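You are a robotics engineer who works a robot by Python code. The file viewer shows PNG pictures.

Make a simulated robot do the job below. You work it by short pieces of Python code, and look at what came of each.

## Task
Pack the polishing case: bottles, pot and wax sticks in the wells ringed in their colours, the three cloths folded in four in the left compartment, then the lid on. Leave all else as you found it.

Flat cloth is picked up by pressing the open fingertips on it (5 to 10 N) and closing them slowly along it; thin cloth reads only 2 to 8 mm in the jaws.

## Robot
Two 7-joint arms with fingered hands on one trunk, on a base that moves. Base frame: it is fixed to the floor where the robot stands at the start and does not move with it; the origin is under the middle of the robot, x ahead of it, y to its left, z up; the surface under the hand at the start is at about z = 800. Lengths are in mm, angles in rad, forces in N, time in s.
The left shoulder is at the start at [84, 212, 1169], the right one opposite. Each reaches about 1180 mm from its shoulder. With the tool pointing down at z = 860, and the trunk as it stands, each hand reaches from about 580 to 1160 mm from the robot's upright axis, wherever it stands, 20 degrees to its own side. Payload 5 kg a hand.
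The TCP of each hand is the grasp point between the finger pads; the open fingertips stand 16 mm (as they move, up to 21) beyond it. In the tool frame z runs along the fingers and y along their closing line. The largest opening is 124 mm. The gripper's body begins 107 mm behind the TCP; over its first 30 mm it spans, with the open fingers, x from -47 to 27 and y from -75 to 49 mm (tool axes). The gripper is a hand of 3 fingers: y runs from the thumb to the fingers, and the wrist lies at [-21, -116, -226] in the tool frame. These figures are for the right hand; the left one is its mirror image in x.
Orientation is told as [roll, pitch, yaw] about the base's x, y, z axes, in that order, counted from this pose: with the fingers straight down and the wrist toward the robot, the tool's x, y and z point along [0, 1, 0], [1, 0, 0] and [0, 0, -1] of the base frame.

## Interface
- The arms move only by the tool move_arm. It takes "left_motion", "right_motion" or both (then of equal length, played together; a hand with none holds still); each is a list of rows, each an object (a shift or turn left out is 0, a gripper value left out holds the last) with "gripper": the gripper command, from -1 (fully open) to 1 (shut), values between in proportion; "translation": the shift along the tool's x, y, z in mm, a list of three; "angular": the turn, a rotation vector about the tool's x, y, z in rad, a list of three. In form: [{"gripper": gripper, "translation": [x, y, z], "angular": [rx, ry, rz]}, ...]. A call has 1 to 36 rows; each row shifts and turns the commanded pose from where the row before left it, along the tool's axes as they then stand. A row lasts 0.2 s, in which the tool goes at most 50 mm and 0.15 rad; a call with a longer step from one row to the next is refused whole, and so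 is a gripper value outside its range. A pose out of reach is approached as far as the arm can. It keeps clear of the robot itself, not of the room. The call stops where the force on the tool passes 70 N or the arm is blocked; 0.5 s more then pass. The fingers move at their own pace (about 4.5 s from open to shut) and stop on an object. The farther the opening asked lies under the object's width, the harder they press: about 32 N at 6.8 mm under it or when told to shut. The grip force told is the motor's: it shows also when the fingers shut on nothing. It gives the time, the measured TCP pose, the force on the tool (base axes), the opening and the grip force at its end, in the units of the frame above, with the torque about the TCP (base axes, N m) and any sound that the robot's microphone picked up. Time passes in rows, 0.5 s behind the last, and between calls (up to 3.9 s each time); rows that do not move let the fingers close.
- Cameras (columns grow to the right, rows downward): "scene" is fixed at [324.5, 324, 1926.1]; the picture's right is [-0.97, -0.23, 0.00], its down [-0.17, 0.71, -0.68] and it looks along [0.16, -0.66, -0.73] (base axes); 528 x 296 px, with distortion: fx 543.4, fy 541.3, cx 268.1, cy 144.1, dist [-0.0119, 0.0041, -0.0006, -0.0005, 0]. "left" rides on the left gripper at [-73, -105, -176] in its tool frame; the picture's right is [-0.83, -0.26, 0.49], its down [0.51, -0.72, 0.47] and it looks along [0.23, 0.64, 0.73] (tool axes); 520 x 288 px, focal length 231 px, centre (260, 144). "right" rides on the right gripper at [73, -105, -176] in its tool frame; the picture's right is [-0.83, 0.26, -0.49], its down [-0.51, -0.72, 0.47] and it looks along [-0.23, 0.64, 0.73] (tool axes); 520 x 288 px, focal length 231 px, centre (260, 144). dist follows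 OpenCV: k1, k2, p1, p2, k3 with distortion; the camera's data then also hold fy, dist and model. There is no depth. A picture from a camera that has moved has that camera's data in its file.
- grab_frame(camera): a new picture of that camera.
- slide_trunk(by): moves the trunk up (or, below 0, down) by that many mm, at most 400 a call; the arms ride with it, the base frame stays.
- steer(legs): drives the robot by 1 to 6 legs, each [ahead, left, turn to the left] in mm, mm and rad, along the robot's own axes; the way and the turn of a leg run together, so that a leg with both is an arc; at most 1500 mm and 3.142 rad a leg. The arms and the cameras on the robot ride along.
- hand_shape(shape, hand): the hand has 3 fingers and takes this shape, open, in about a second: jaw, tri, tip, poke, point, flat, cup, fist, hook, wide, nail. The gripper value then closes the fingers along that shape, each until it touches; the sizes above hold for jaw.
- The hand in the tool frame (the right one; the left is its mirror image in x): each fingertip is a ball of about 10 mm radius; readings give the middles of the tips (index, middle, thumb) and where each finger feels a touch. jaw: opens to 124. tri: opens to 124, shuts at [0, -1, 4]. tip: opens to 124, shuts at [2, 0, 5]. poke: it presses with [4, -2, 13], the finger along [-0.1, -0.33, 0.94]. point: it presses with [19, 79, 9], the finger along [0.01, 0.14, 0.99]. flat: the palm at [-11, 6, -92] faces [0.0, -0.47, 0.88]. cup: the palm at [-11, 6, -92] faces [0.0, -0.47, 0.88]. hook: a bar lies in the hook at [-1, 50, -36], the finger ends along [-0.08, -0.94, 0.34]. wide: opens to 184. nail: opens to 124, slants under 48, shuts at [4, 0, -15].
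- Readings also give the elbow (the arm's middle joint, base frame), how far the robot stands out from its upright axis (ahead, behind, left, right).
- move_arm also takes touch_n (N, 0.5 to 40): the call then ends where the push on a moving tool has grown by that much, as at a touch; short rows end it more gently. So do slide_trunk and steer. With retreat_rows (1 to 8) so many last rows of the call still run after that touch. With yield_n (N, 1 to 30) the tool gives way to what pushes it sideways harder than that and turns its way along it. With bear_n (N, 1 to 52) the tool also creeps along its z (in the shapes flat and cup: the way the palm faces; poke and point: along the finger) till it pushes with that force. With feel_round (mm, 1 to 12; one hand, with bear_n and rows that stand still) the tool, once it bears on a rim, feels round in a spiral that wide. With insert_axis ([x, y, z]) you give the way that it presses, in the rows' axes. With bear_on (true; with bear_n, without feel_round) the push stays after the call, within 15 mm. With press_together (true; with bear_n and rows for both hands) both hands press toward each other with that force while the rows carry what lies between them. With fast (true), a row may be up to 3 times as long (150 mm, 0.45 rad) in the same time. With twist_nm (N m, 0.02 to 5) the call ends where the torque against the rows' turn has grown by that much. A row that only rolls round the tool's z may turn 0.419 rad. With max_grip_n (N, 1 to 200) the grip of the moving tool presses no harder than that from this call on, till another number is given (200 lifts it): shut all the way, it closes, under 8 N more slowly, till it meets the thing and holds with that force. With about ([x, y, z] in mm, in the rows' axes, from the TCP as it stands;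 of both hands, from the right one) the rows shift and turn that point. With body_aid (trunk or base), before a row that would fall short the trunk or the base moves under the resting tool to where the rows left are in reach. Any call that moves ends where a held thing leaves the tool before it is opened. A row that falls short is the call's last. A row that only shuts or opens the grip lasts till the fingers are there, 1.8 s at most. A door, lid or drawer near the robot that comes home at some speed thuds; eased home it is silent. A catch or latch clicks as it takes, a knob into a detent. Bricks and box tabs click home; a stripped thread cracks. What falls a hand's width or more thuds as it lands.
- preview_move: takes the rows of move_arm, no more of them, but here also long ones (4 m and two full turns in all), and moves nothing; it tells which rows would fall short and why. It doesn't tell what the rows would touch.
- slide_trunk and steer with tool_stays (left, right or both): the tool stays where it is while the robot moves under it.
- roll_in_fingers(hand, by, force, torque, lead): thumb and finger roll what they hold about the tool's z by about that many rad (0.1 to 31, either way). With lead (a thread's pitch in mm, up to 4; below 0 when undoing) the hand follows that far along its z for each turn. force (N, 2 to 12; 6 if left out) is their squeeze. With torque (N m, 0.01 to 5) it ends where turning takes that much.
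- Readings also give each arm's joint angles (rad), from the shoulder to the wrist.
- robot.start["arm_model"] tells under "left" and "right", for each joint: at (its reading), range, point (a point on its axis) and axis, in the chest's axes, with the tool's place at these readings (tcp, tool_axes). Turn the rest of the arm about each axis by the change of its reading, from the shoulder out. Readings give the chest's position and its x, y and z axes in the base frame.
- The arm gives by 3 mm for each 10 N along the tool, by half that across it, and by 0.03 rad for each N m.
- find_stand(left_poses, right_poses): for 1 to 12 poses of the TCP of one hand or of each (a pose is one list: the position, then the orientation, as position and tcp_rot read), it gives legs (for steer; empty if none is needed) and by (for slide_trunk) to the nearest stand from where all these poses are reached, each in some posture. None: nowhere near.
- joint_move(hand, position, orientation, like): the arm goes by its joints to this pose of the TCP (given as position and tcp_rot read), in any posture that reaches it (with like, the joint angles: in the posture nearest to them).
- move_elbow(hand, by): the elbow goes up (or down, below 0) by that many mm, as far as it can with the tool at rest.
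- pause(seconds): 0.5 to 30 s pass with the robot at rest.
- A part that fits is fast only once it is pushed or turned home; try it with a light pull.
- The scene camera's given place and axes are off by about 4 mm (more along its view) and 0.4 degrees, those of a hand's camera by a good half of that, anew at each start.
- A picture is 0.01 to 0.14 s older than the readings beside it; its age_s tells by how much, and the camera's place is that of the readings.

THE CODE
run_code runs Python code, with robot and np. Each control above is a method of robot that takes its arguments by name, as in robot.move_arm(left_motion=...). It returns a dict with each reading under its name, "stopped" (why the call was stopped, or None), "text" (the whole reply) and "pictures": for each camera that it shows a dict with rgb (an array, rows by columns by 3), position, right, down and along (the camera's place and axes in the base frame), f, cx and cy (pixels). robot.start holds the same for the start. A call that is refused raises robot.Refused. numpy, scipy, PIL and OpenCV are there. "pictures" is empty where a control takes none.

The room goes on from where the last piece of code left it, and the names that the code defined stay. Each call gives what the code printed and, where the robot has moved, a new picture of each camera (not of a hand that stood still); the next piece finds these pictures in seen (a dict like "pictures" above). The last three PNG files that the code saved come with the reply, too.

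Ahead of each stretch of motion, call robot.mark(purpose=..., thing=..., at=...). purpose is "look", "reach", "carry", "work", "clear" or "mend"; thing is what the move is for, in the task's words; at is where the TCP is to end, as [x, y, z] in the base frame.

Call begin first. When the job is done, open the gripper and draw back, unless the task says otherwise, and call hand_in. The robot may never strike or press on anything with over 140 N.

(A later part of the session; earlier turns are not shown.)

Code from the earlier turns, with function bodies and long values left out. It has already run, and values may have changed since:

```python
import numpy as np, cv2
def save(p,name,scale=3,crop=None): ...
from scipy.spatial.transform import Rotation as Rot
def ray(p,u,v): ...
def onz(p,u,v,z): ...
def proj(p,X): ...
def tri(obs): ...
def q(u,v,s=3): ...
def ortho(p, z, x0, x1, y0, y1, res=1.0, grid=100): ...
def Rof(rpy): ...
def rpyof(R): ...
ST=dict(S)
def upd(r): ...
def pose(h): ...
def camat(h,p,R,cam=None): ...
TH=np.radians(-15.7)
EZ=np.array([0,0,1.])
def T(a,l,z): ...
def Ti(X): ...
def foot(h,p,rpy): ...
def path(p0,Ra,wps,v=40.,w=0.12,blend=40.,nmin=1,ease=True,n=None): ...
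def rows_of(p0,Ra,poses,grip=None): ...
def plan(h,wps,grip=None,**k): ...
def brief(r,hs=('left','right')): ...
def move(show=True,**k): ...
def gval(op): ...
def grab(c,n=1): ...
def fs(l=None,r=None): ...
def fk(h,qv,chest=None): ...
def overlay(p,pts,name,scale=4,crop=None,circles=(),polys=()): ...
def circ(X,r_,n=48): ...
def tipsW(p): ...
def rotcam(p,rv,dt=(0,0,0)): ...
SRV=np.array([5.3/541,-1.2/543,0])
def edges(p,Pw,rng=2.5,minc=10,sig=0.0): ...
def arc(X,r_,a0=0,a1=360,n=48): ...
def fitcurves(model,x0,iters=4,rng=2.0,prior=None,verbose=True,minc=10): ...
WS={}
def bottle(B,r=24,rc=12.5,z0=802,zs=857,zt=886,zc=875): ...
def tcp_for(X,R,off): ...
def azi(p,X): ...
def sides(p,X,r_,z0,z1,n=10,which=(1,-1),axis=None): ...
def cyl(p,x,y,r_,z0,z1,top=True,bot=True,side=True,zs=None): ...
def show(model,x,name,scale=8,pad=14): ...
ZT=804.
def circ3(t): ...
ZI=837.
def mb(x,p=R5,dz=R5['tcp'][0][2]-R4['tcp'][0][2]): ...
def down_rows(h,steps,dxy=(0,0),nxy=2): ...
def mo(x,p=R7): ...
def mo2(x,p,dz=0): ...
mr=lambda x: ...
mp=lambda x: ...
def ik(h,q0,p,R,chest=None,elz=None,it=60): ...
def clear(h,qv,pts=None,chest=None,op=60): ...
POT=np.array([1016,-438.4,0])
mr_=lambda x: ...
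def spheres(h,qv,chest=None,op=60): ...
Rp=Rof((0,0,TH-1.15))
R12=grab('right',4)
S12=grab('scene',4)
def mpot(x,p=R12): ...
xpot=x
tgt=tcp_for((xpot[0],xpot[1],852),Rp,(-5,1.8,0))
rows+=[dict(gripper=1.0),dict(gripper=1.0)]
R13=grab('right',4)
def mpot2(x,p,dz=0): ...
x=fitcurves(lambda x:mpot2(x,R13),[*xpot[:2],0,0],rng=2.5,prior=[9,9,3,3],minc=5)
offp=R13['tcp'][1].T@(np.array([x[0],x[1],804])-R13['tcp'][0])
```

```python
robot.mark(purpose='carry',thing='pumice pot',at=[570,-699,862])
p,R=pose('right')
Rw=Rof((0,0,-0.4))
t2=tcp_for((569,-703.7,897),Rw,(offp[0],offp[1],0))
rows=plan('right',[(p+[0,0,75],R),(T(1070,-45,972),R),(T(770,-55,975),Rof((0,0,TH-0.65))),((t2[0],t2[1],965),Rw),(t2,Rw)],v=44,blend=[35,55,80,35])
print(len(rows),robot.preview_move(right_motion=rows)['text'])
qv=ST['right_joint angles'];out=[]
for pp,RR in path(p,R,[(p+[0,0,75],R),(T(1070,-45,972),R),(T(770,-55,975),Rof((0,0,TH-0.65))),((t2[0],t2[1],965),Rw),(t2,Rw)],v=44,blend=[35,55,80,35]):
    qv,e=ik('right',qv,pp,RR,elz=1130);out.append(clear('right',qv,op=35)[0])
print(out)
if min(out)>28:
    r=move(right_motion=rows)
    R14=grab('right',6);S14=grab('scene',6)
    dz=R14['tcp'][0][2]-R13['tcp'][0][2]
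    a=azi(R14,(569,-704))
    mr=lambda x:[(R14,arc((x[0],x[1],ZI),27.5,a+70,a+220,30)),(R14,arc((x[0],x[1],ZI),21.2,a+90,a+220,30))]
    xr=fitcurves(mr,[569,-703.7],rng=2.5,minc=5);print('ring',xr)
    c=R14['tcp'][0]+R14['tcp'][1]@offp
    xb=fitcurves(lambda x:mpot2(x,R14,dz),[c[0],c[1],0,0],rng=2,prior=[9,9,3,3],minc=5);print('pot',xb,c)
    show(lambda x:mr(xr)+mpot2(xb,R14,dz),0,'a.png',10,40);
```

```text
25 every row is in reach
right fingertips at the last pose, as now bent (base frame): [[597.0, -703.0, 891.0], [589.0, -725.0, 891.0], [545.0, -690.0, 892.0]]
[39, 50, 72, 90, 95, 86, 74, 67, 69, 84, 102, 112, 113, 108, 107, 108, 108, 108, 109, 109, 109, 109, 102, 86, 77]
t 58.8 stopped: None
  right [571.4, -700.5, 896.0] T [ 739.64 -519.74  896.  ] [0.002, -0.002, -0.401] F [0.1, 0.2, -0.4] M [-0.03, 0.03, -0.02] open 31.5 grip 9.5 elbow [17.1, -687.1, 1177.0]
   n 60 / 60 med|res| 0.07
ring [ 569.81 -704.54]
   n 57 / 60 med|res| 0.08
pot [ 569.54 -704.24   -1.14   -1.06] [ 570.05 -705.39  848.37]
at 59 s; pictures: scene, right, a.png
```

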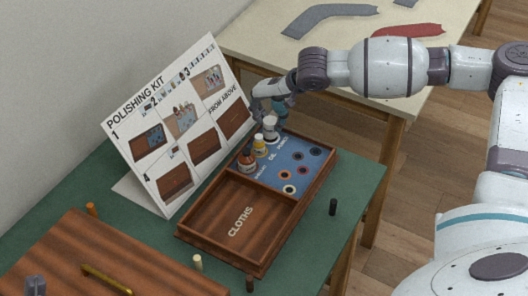

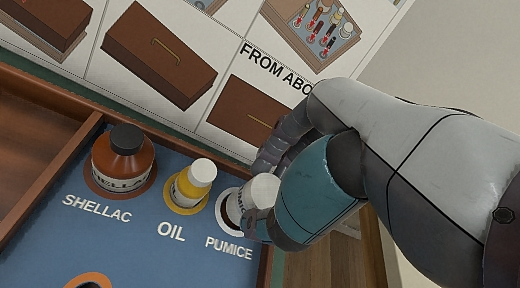

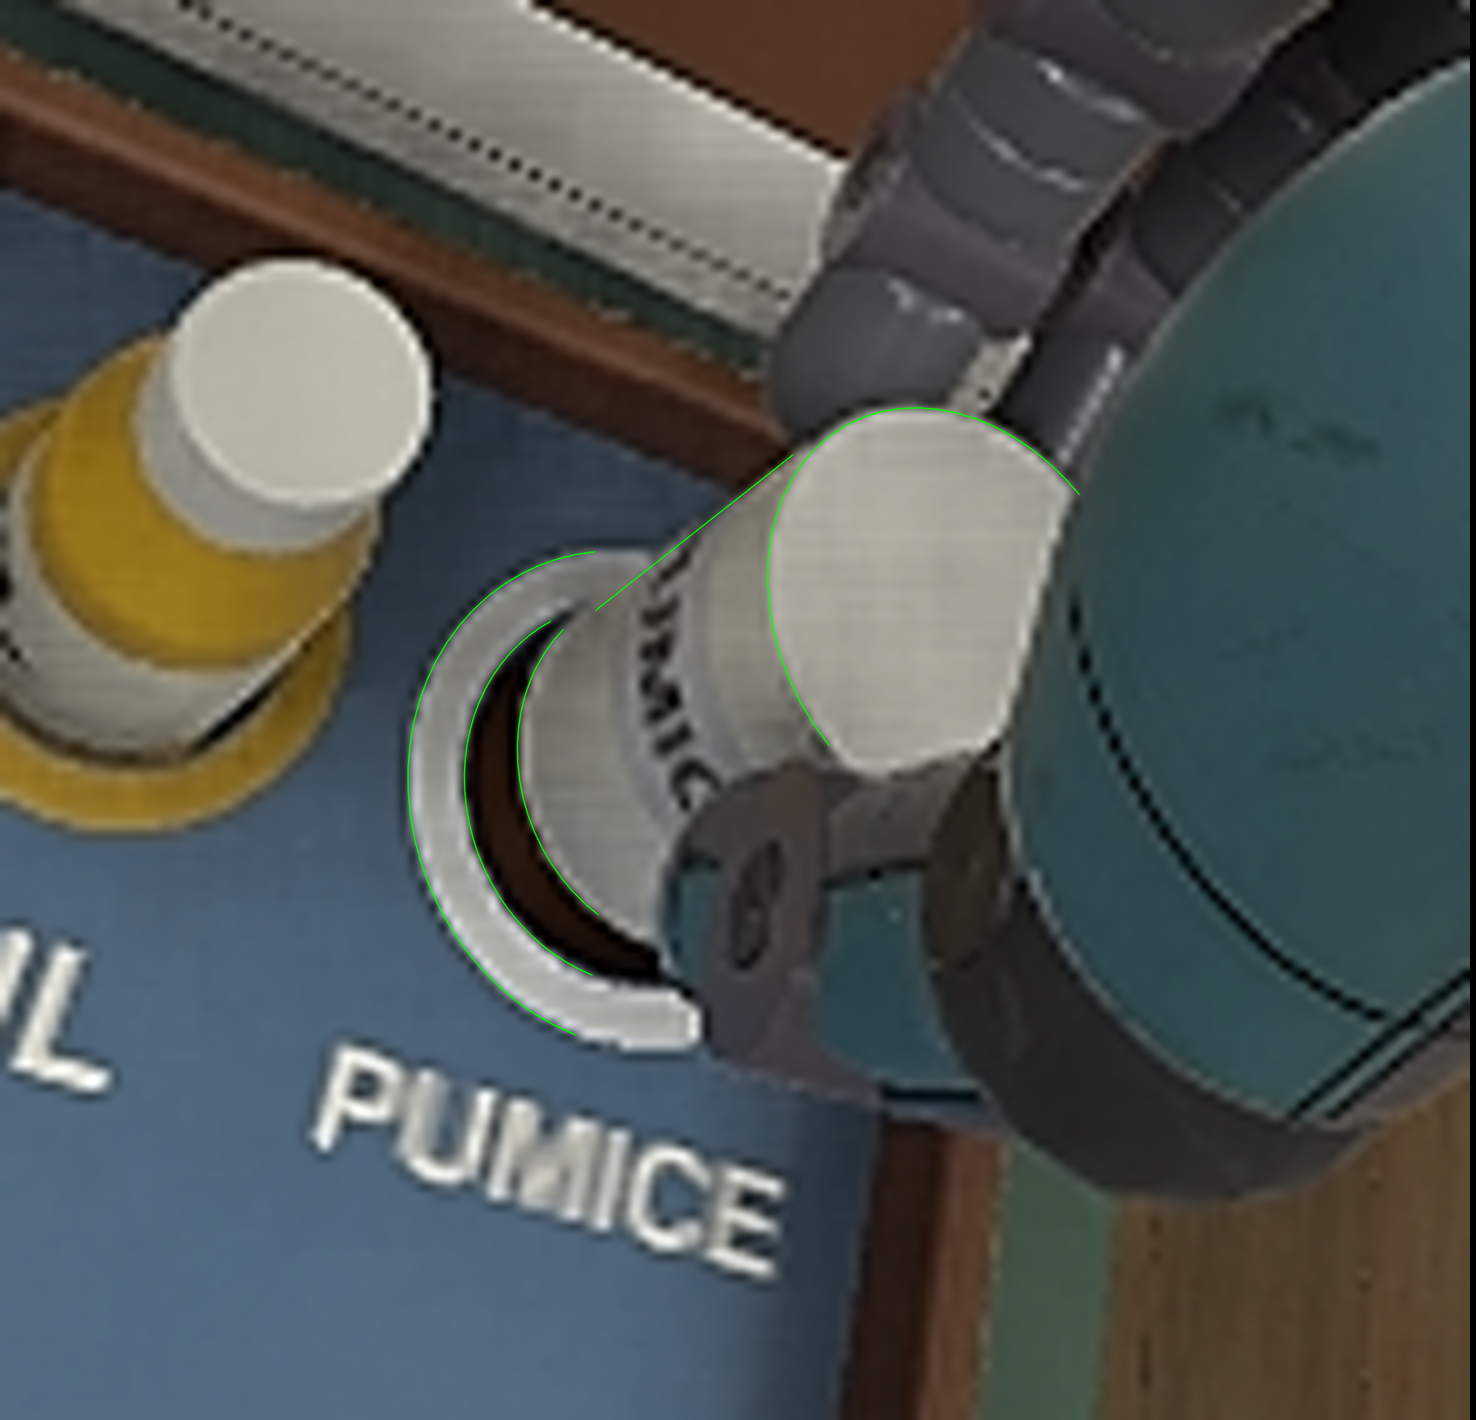

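```python
r=move(right_motion=down_rows('right',[2.5,3.5]+[1.4]*7+[2.5,3,3,3,2,1.5,1.2,1.2,1,1],(0.5,-0.1)),touch_n=3)
R15=grab('right',4);save(R15,'a.png',8,(160,150,350,280))
```

```text
t 62.9 stopped: stopped in row 18 (right hand): the force on the tool changed by as much as was asked; the commanded pose now lies on the row's line, as far along as the tool got
  right [572.6, -700.3, 865.5] T [ 740.74 -519.23  865.5 ] [0.002, -0.002, -0.401] F [-0.1, 1.3, 0.5] M [0.03, 0.02, 0.01] open 31.7 grip 11.7 elbow [22.1, -687.0, 1173.9]
at 63 s; pictures: scene, right, a.png
```

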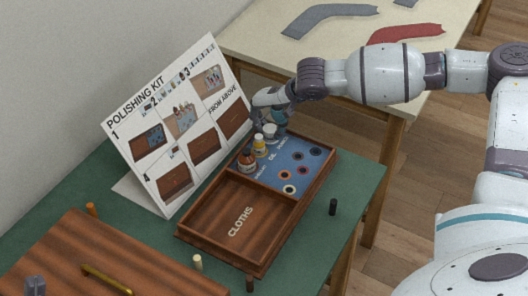

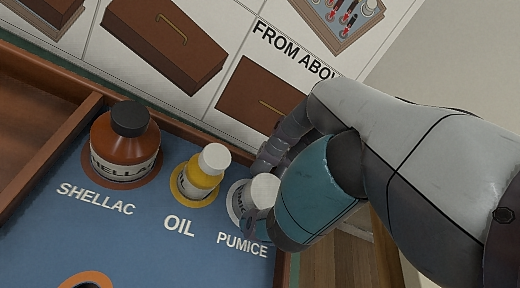

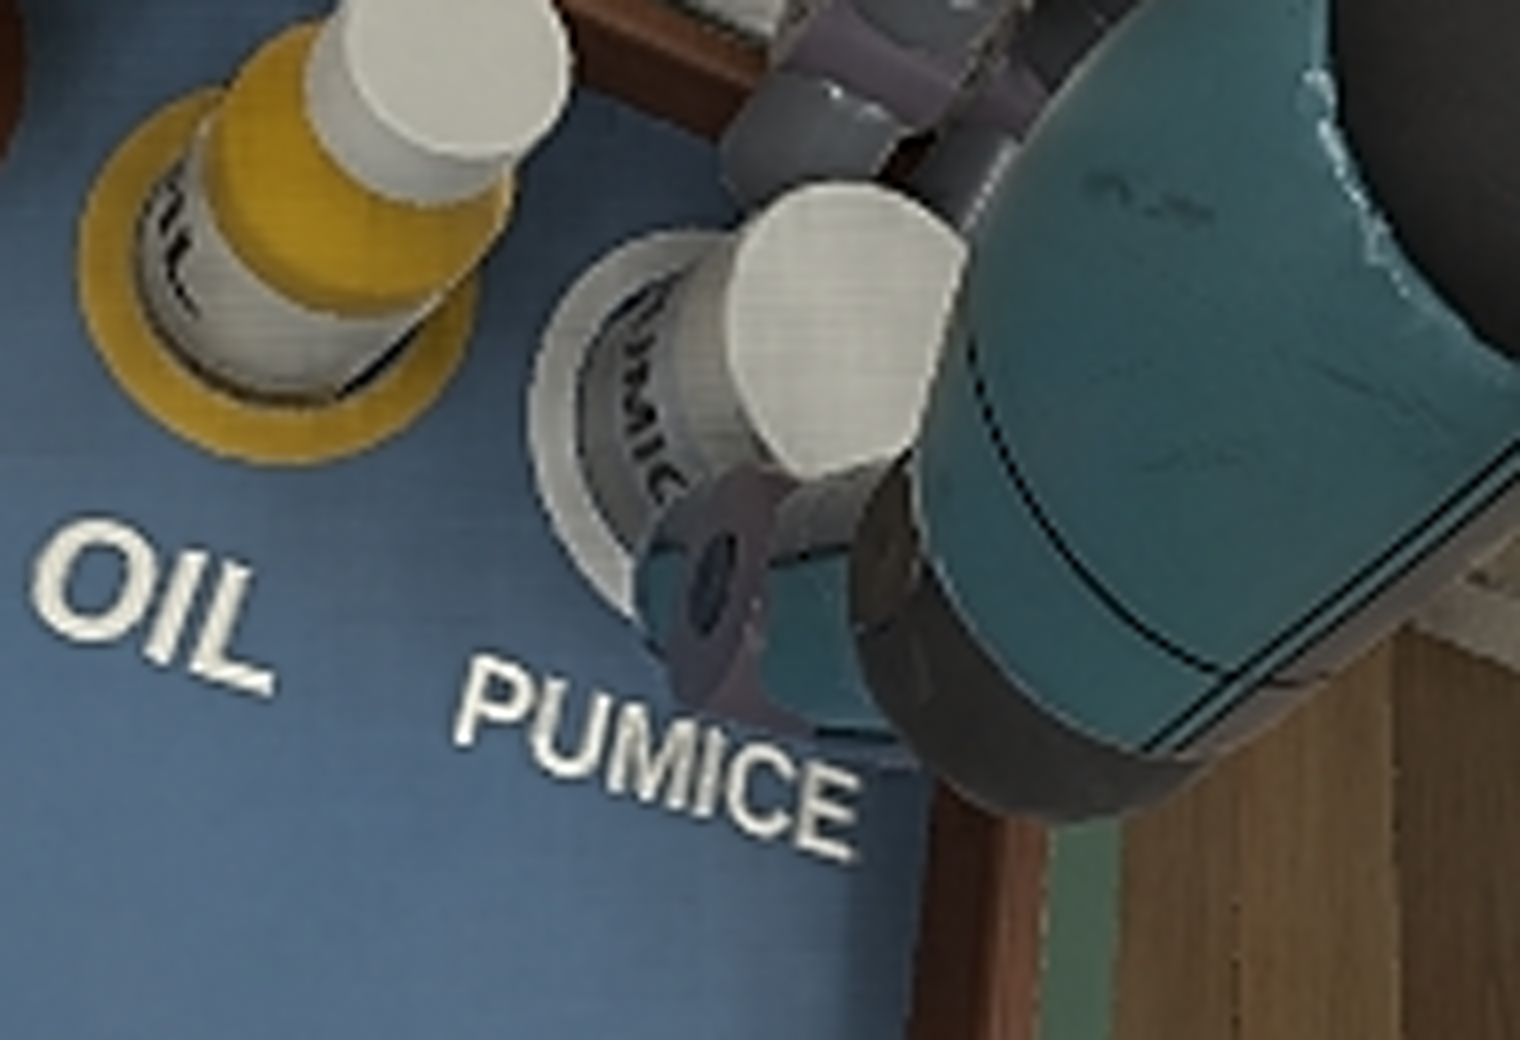

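```python
robot.mark(purpose='clear',thing='pumice pot',at=[572,-700,940])
r=move(right_motion=[dict(gripper=gval(50))],show=False)
g=np.mgrid[571:1003:8,-45:-44:8,804:897:8].reshape(3,-1).T;g2=np.mgrid[571:1003:8,-45:60:8,896:897:8].reshape(3,-1).T;g3=np.mgrid[571:572:8,-45:200:8,804:897:8].reshape(3,-1).T
LP=np.array([T(*x) for x in np.vstack([g,g2,g3])])
OR=np.array([940.0,-354.5,0]);Rs=Rof((0,0,TH-0.08))
robot.mark(purpose='reach',thing='orange wax stick',at=[940,-350,853])
p,R=pose('right')
tgt=tcp_for(OR+[0,0,905],Rs,(-5,1.8,0))
wps=[(p+[0,0,85],R),(T(760,-90,945),Rs),((tgt[0],tgt[1],935),Rs),(tgt,Rs)];kw=dict(v=44,blend=[35,70,25])
qv=ST['right_joint angles'];out=[]
for pp,RR in path(p,R,wps+[(tgt-[0,0,52],Rs)],v=44,blend=[35,70,25,0]):
    qv,e=ik('right',qv,pp,RR,elz=1130);out.append((clear('right',qv,op=42)[0],clear('right',qv,LP,op=42)[0]))
print(out,clear('right',qv,op=42),clear('right',qv,LP,op=42))
rows=plan('right',wps,**kw)
for i,x in enumerate(rows): x['gripper']=gval(50 if i<3 else 40)
if min(o[0] for o in out)>25 and min(o[1] for o in out)>5:
    r=move(right_motion=rows)
    R16=grab('right',4);S16=grab('scene',4);print(ST['right_fingertips'],clear('right',ST['right_joint angles']))
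    ms=lambda x:cyl(R16,x[0],x[1],x[2],ZT,x[3])
    xs=fitcurves(ms,[OR[0],OR[1],8.5,858],rng=3);print(xs);show(ms,xs,'a.png',10,40)
```

```text
[(66, 399), (84, 414), (96, 412), (97, 381), (97, 347), (97, 315), (92, 266), (96, 237), (96, 195), (95, 153), (95, 113), (94, 78), (89, 57), (75, 47), (58, 44), (54, 41), (47, 39), (38, 38), (38, 24), (43, 23), (44, 16)] (44, 'wrist2') (16, 'thumb')
t 69.4 stopped: None
  right [937.9, -348.1, 904.4] T [997.1  -81.32 904.4 ] [-0.001, 0.0, -0.351] F [-0.3, 0.4, 0.2] M [-0.07, -0.04, -0.04] open 40.5 grip 0.0 elbow [433.0, -539.8, 1138.9]
[[7.9, 29.4, 4.9], [-14.1, 29.4, 4.7], [0.1, -31.3, 3.4]] (40, 'palm')
   n 52 / 62 med|res| 0.18
[ 938.88 -354.94    8.86  856.07]
at 69 s; pictures: scene, right, a.png
```

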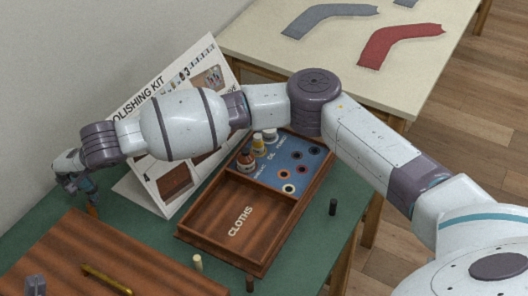

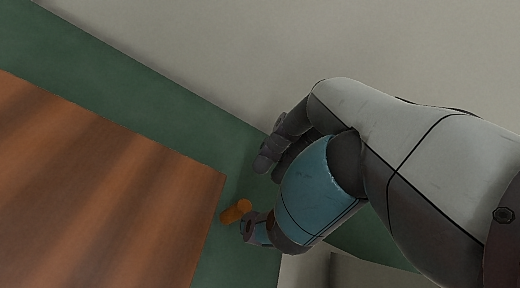

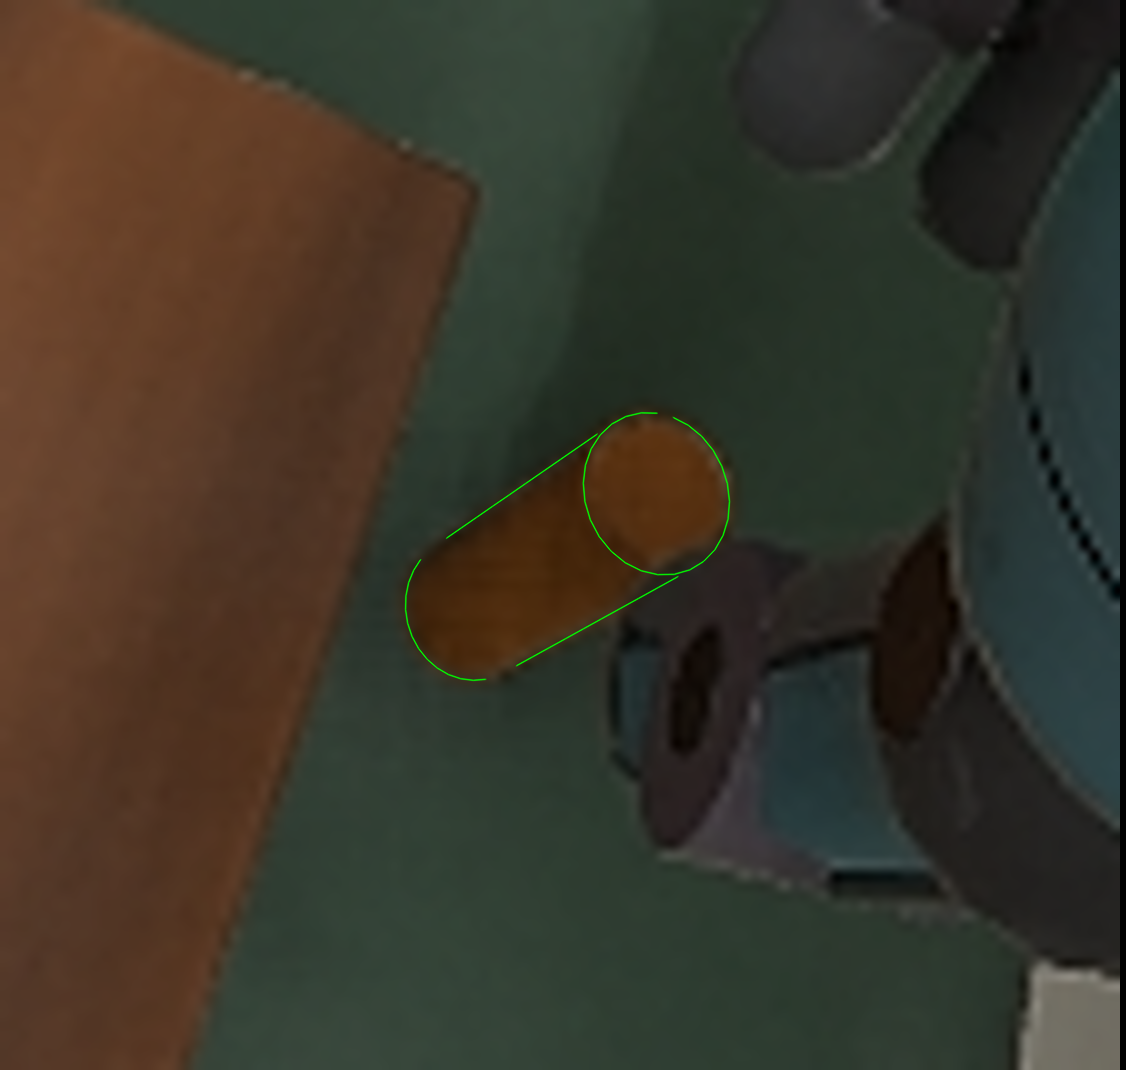

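```python
tgt=tcp_for((xs[0]+0.4,xs[1]-0.5,850),Rs,(-4.6,1.8,0))
r=move(right_motion=plan('right',[((tgt[0],tgt[1],880),Rs),(tgt,Rs)],grip=gval(32),v=18,blend=12))
R17=grab('right',4);print(ST['right_fingertips'])
def stick2(p,x,y,r_,z0,z1):
    a=azi(p,(x,y))
    return [(p,arc((x,y,z1),r_,a-60,a+200,24)),(p,arc((x,y,z0),r_,a+100,a+200,12))]+sides(p,(x,y),r_,z0+4,z1-4,which=(1,))
ms=lambda x:stick2(R16,*x)+stick2(R17,*x)
x=fitcurves(ms,[xs[0],xs[1],8.7,804,856],rng=2.5,minc=6);print(x,R17['tcp'][1].T@(np.array([x[0],x[1],x[4]])-R17['tcp'][0]));show(ms,x,'a.png',10,25);
```

```text
t 70.8 stopped: None
  right [939.6, -350.9, 850.0] T [999.5  -83.55 850.  ] [-0.001, -0.002, -0.351] F [-0.4, 0.3, 0.1] M [-0.06, -0.06, -0.01] open 30.7 grip 0.0 elbow [434.1, -537.0, 1117.0]
[[8.1, 26.4, 5.1], [-15.7, 25.8, 5.1], [-0.6, -26.2, 4.2]]
   n 78 / 92 med|res| 0.23
[ 938.04 -353.96    8.7   806.31  858.06] [-3.42 -0.39 -8.06]
at 71 s; pictures: scene, right, a.png
```

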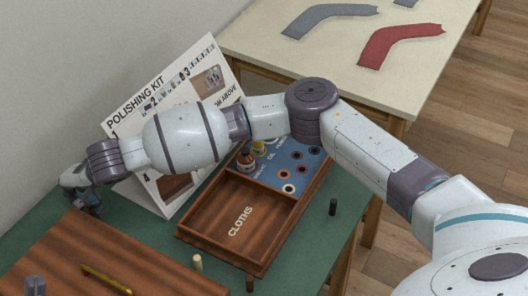

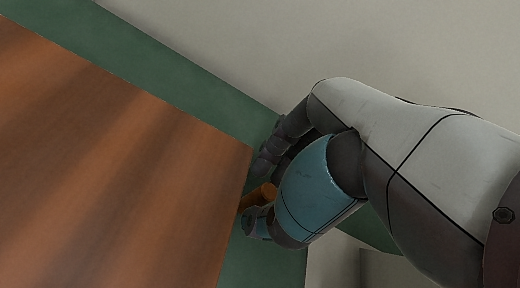

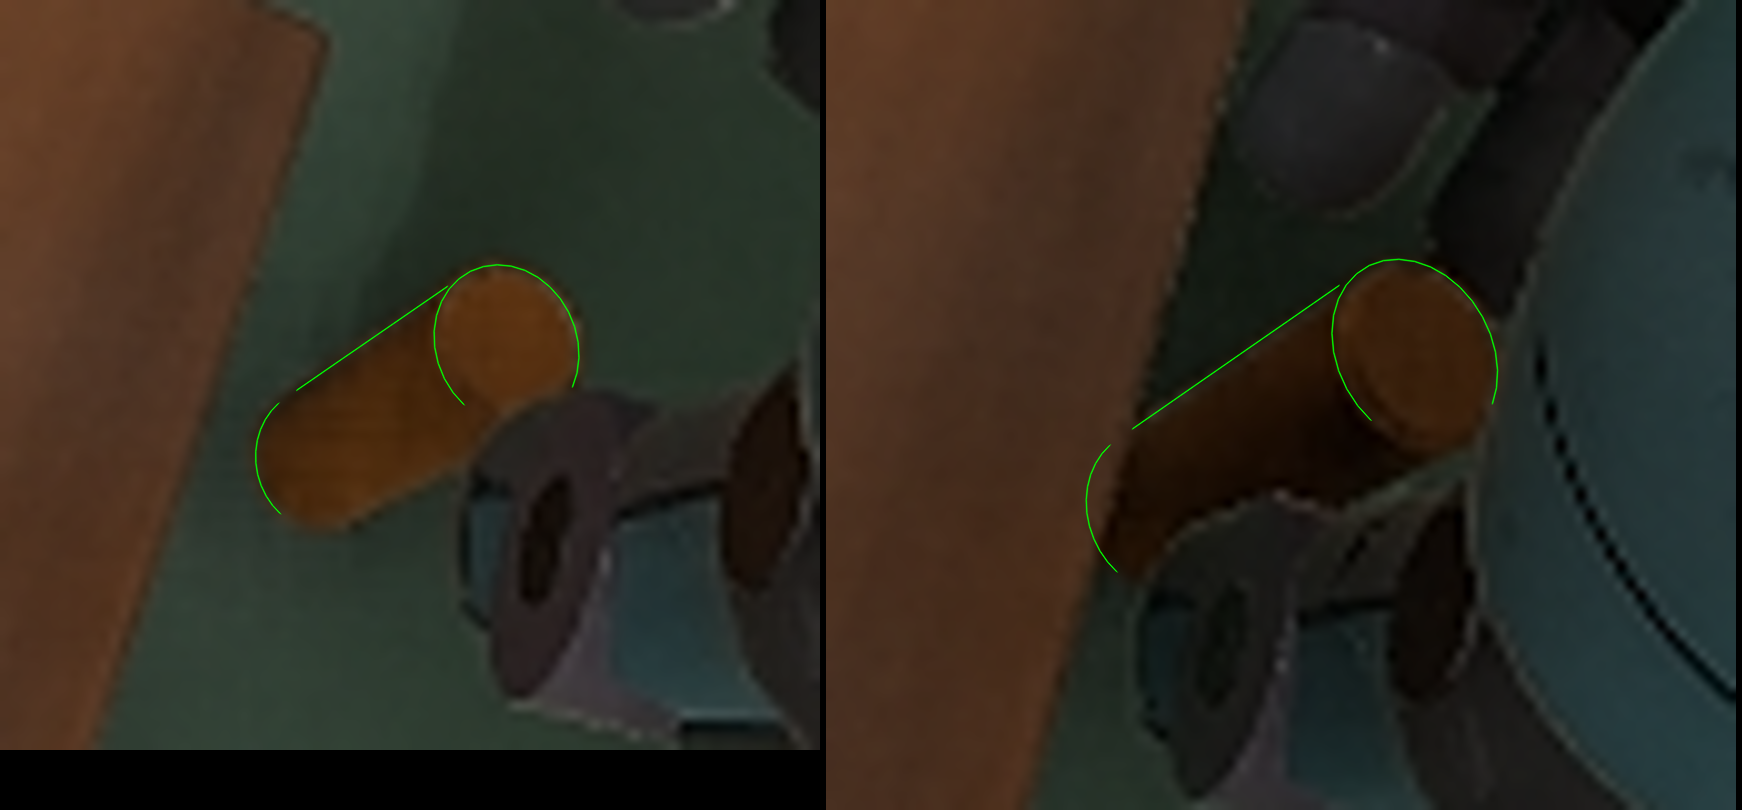

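```python
r=move(right_motion=[dict(translation=[0.6,-1.2,-0.5],gripper=gval(24)),dict(gripper=1.0),dict(gripper=1.0)],max_grip_n=8)
print(ST['right_fingertips'],ST.get('right_touch'))
R18=grab('right',4);overlay(R18,[],'a.png',12,(215,160,305,240),polys=[circ((938.5,-354.4,857),8.7),circ((938.5,-354.4,805),8.7)]);
```

```text
t 72.9 stopped: None
  right [939.6, -349.9, 850.0] T [999.23 -82.59 850.  ] [-0.001, -0.002, -0.351] F [-0.3, 0.5, 0.3] M [-0.07, -0.06, -0.03] open 9.2 grip 5.6 elbow [434.1, -537.0, 1117.0]
[[8.7, 12.2, 5.1], [-15.7, 13.0, 5.7], [0.6, -17.0, 2.8]] [[3.3, 5.7, 5.1], [-10.1, 7.7, 5.3], [-1.5, -8.1, 3.5]]
at 73 s; pictures: scene, right, a.png
```

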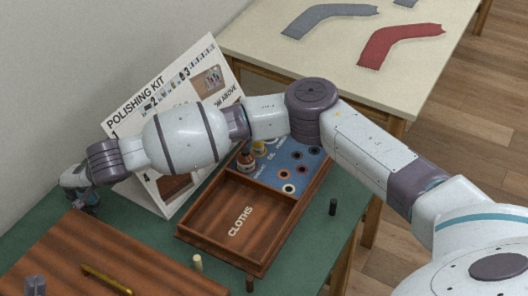

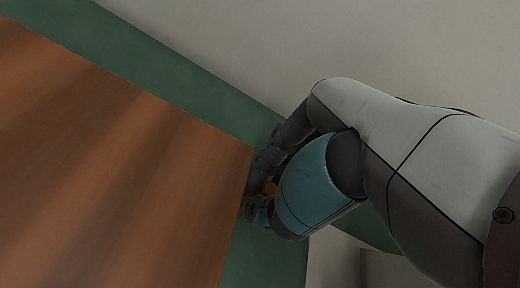

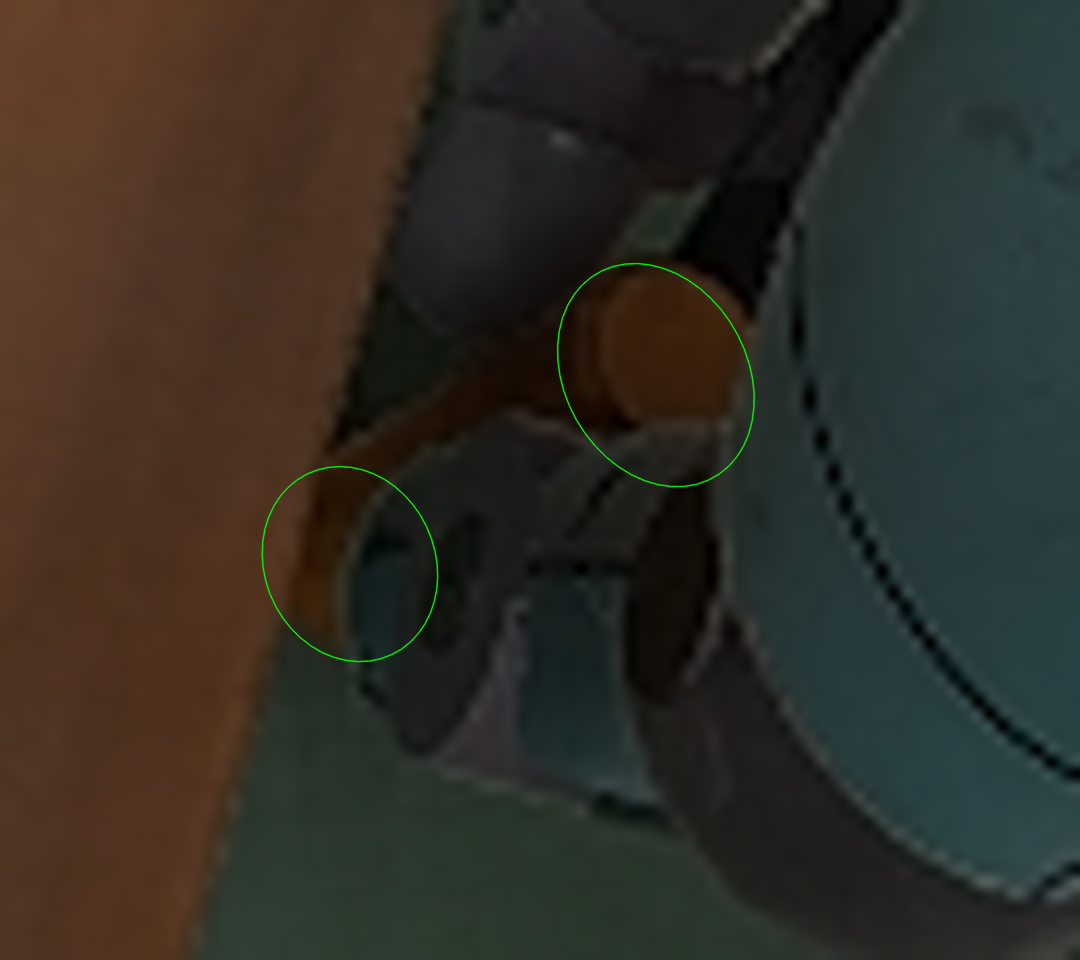

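```python
WELL={k:np.array([v[0]+1.2,v[1]-2.4,0]) for k,v in WS.items()}
robot.mark(purpose='carry',thing='orange wax stick',at=[503,-574,861])
p,R=pose('right');Rw=Rof((0,0,TH-0.03))
t2=tcp_for(WELL['orange']+[0,0,892],Rw,(-4.5,1.5,0))
wps=[(p+[0,0,90],R),(T(770,-95,945),R),((t2[0],t2[1],940),Rw),(t2,Rw)]
rows=plan('right',wps,v=44,blend=[35,70,30])
print(len(rows),robot.preview_move(right_motion=rows)['text'])
r=move(right_motion=rows);print(ST['right_fingertips'],ST.get('right_touch'))
R19=grab('right',6);S19=grab('scene',8)
c=R19['tcp'][0]+R19['tcp'][1]@np.array([-4.5,1.5,45])
overlay(R19,[],'a.png',12,(200,160,305,250),polys=[circ(WELL['orange']+ZI*EZ,16.5),circ(c,8.7)]);save(S19,'b.png',12,(255,130,325,200))
```

```text
18 every row is in reach
right fingertips at the last pose, as now bent (base frame): [[514.0, -568.0, 887.0], [508.0, -591.0, 887.0], [484.0, -567.0, 889.0]]
t 77.0 stopped: None
  right [499.2, -573.1, 891.9] T [ 635.66 -416.63  891.9 ] [-0.003, 0.002, -0.302] F [-0.1, -0.4, -0.1] M [0.05, -0.02, 0.03] open 7.6 grip 7.7 elbow [-38.9, -675.0, 1185.0]
[[8.4, 10.6, 5.0], [-15.7, 13.0, 5.7], [1.8, -15.8, 2.8]] [[3.5, 6.1, 5.0], [-9.8, 8.4, 5.0], [-0.5, -7.8, 3.5]]
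at 77 s; pictures: scene, right, a.png, b.png
```

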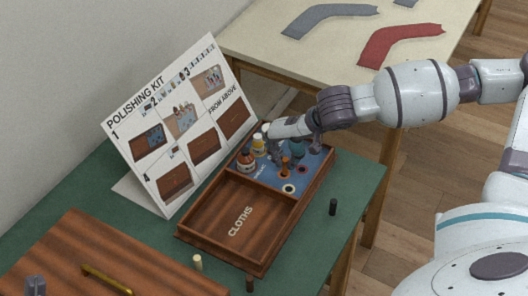

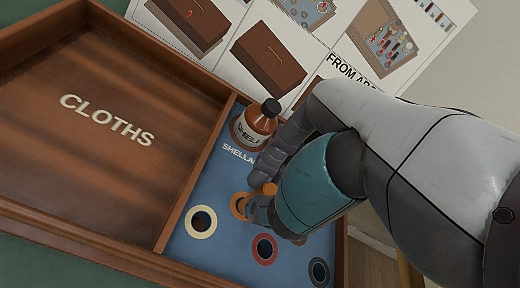

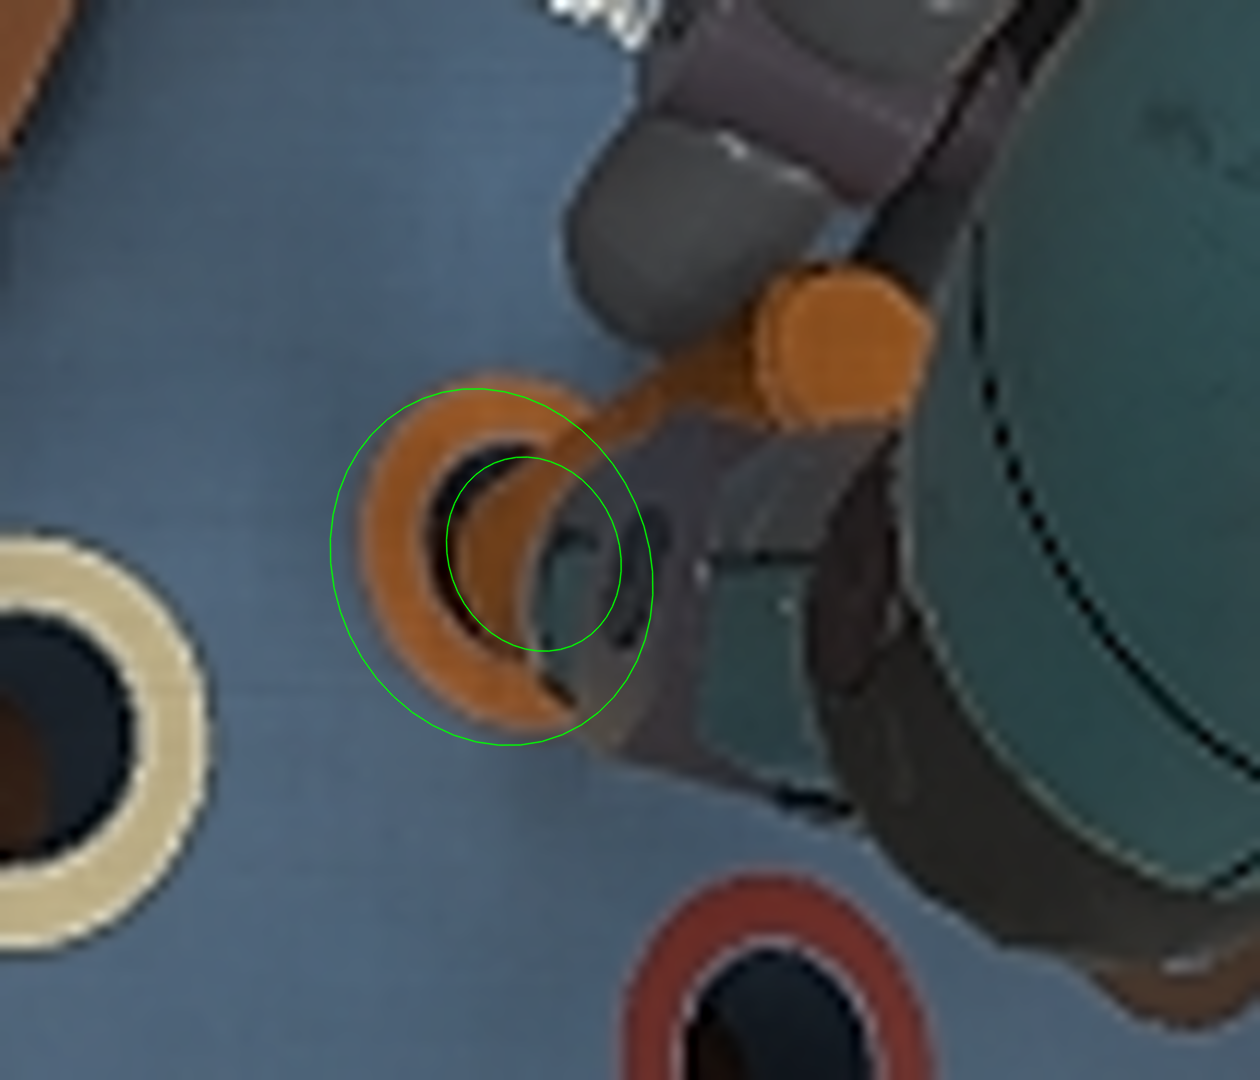

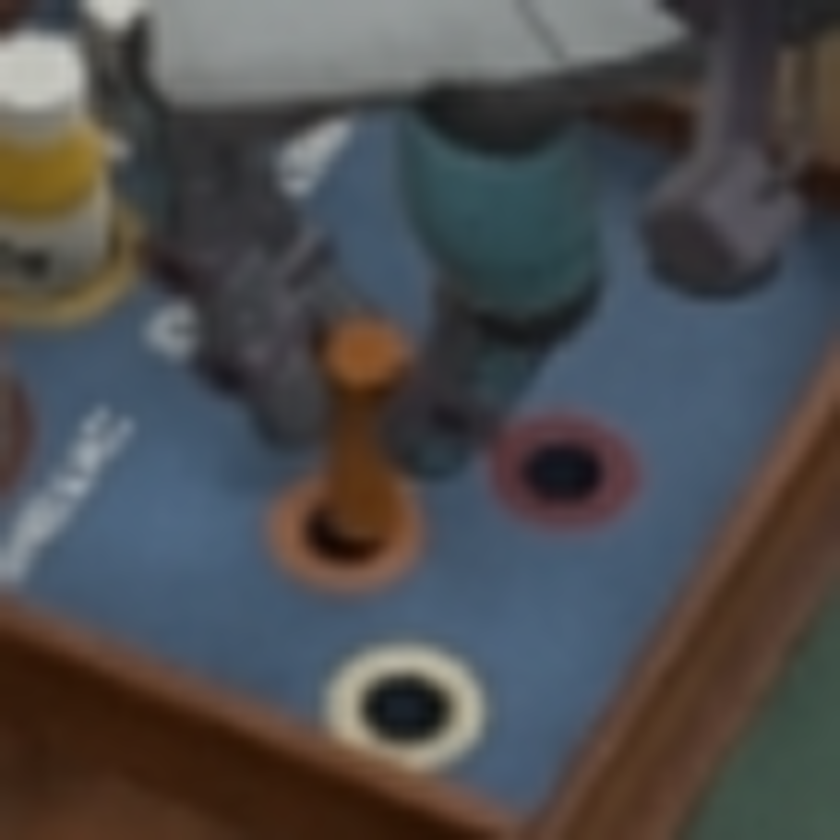

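```python
LAY={k:np.array([v[0],v[1],0.]) for k,v in WS.items()}
RO=dict(cream=16.5,orange=16.5,red=16.5,brown=16.5,black=16.5,shellac=30.3,oil=23.9,pumice=27.8)
def lay(x,n,c0):
    return c0+Rot.from_rotvec([0,0,x[3]/100]).apply(LAY[n]-c0)+np.array([x[0],x[1],x[2]])
def fitcase(p,names,tn,x0=(2,-4,837,0),prior=(9,9,9,2),partial=(),rng=2.5):
    c0=LAY[tn]
    def m(x):
        o=[(p,arc(lay(x,n,c0),RO[n]+x[4],n=36)) for n in names]
        for n,a0,a1 in partial:
            a=azi(p,LAY[n]);o.append((p,arc(lay(x,n,c0),RO[n]+x[4],a+a0,a+a1,24)))
        return o
    x=fitcurves(m,list(x0)+[0],rng=rng,prior=list(prior)+[0.3],minc=5);return x,lay(x,tn,c0),m
xc,wc,mc=fitcase(R19,['cream','red','black'],'orange',partial=[('orange',50,220)]);print(xc,wc)
S19c=rotcam(S19,SRV)
xs_,wsc,msc=fitcase(S19c,['cream','red'],'orange',x0=(0,0,835,0),prior=(9,9,.1,.2),partial=[('orange',80,280)],rng=1.5);print(xs_,wsc)
def tilted(p,b,t,r_,L,bot=(100,215),which=(1,),top=(20,200),sr=(4,30)):
    b=np.array(b);a=azi(p,b);ax=np.array([t[0]/50,t[1]/50,1]);o=[(p,arc(b,r_,a+bot[0],a+bot[1],14))]
    for _,C in sides(p,b,r_,*sr,which=which): o.append((p,C+b[2]*EZ+C[:,2:3]*(ax-EZ)))
    if top: o.append((p,arc(b+L*ax,r_,a+top[0],a+top[1],18)))
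    return o
def mst(x):
    return tilted(R19,wc+x[:3],x[3:5],8.7,52,top=(30,150))+tilted(S19c,wsc+x[:3],x[3:5],8.7,52,bot=(110,230),which=(1,-1),top=(0,360),sr=(14,30))
x=fitcurves(mst,[-2.5,0.5,11,1,-1],rng=1.5,prior=[9,9,4,4,4],minc=4);print(x,'foot z in tool',R19['tcp'][0][2]-wc[2]-x[2]);xst=x
show(lambda _:mst(x)+mc(xc)[-1:]+msc(xs_)[-1:],0,'a.png',14,8);
```

```text
n 125 / 132 med|res| 0.08
[  3.74  -6.27 834.23   1.95  -0.05] [ 503.74 -582.61  834.23]
   n 77 / 96 med|res| 0.25
[ -0.57  -2.43 835.     0.06  -3.97] [ 499.43 -578.78  835.  ]
   n 82 / 94 med|res| 0.21
[ 0.34 -2.64 -0.64  1.26 -3.78] foot z in tool 58.315814040928295
at 77 s; pictures: a.png
```

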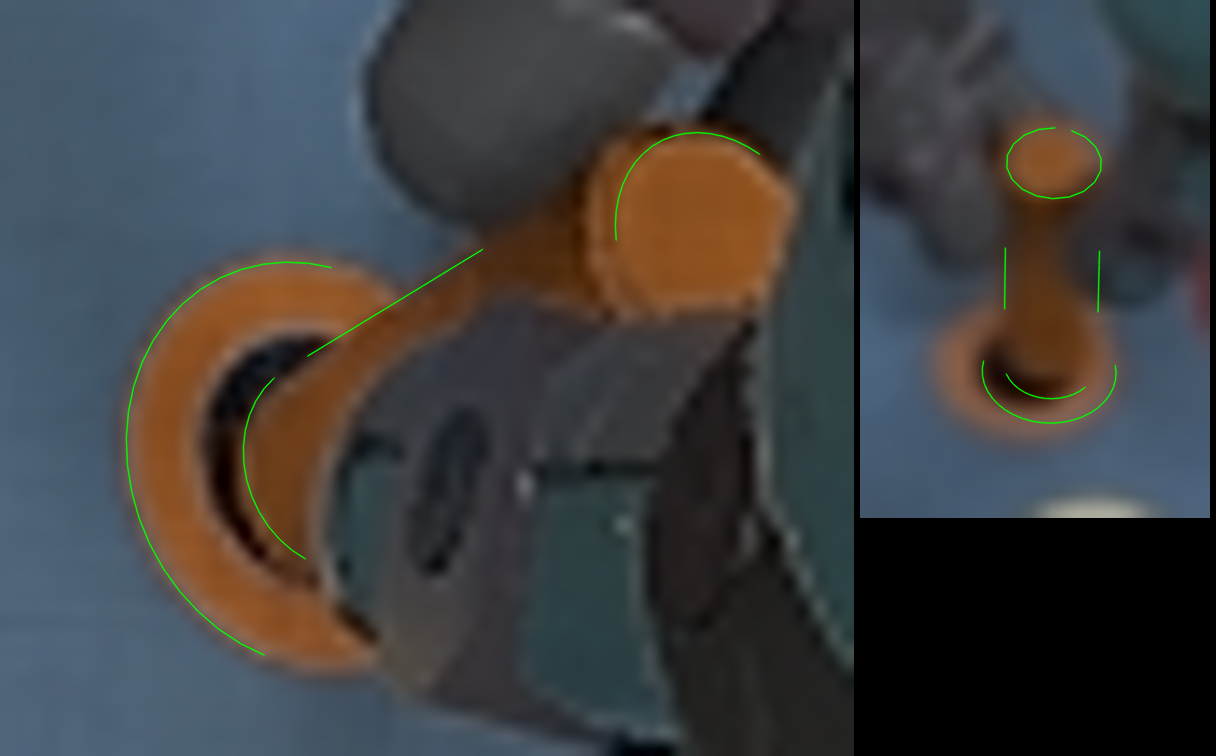

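```python
def ringfree(p,n,c,z,rng=1.5,a=(0,360),ri=9.3):
    m=lambda x:[(p,arc((x[0],x[1],z),RO[n],*a)),(p,arc((x[0],x[1],z),ri,*a))]
    return fitcurves(m,c[:2],rng=rng,minc=4,verbose=False,iters=5)
for n,uv in dict(cream=(405,708),red=(562,471),orange=(347,527)).items():
    u,v=255+(uv[0]+.5)/12-.5,130+(uv[1]+.5)/12-.5
    c=onz(S19c,u,v,835);x=ringfree(S19c,n,c,835);print(n,c,x,x-LAY[n][:2])
xs_,wsc,msc=fitcase(S19c,['cream','red'],'orange',x0=(2.5,-0.8,835,1),prior=(9,9,.1,1),partial=[('orange',80,280)],rng=1.0);print(xs_,wsc)
ft=R19['tcp'][0][2]-45.5-wc[2];print('expected foot height',ft)
x=fitcurves(mst,[-4,1.5,ft,1,-1],rng=1.0,prior=[9,9,2,4,4],minc=4);print(x,'foot z in tool',R19['tcp'][0][2]-wc[2]-x[2]);xst=x
show(lambda _:mst(x)+mc(xc)[-1:]+msc(xs_)[-1:],0,'a.png',14,8);
```

```text
cream [ 480.82 -533.17  835.  ] [ 480.82 -533.42] [ 2.98 -2.86]
red [ 461.28 -606.62  835.  ] [ 461.21 -606.42] [ 4.51 -2.84]
orange [ 503.83 -579.73  835.  ] [ 503.82 -578.84] [ 3.82 -2.5 ]
   n 94 / 96 med|res| 0.12
[  3.88  -2.3  835.     1.73   0.02] [ 503.88 -578.64  835.  ]
expected foot height 12.171839598569818
   n 79 / 94 med|res| 0.23
[-4.82  2.91 10.66  0.53 -2.19] foot z in tool 47.009992325897784
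at 77 s; pictures: a.png
```

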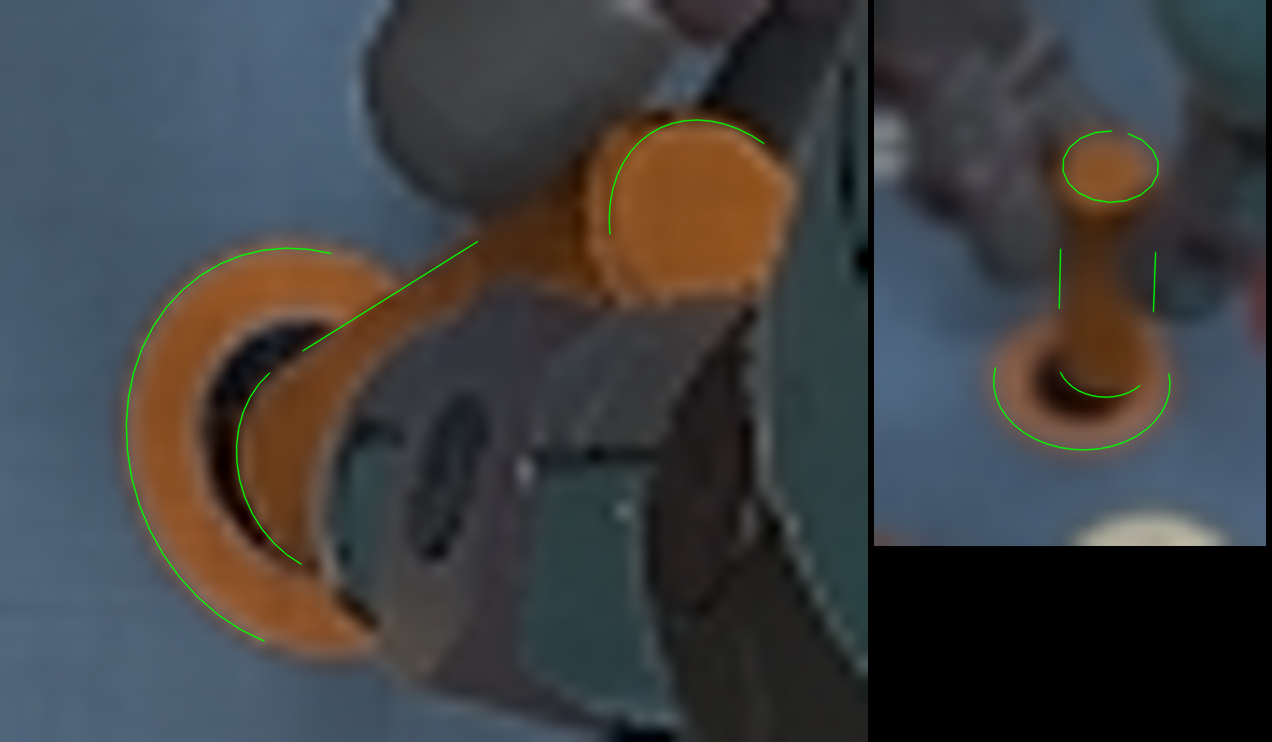

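```python
mf=lambda x:tilted(R19,wc+[x[0],x[1],11.2],(0.5,-2),8.6,52,top=None,sr=(2,10))
xf=fitcurves(mf,[-4.3,2.3],rng=1.0,minc=4);print(xf)
d=-(xf+xst[:2])/2
r=move(right_motion=down_rows('right',[2,3,3],d))
R20=grab('right',6);S20=grab('scene',8);S20c=rotcam(S20,SRV)
xc,wc,mc=fitcase(R20,['cream','red','black'],'orange',x0=xc[:4],partial=[('orange',50,220)]);print(xc,wc)
ft=R20['tcp'][0][2]-46.5-wc[2];print('foot',ft)
mf=lambda x:tilted(R20,wc+[x[0],x[1],ft],(0.5,-2),8.6,52,top=None,sr=(2,10))
xf=fitcurves(mf,[0,0],rng=1.0,minc=4);print(xf)
show(lambda _:mf(xf)+mc(xc)[-1:]+msc(xs_)[-1:][:0]+[(S20c,arc(wsc,16.5))]+tilted(S20c,wsc+[xf[0],xf[1],ft],(0.5,-2),8.6,52,bot=(110,230),which=(1,-1),top=(0,360),sr=(14,30)),0,'a.png',14,12);
```

```text
n 19 / 24 med|res| 0.11
[-5.2   3.32]
t 78.1 stopped: None
  right [505.3, -575.8, 883.9] T [ 642.26 -417.58  883.9 ] [-0.002, 0.002, -0.304] F [-0.1, 0.3, -0.5] M [-0.05, -0.06, -0.02] open 7.6 grip 8.5 elbow [-33.1, -677.1, 1180.1]
   n 119 / 132 med|res| 0.08
[  3.92  -6.31 833.94   1.87  -0.03] [ 503.92 -582.65  833.94]
foot 3.458831295116056
   n 22 / 24 med|res| 0.14
[0.66 0.93]
at 78 s; pictures: scene, right, a.png
```

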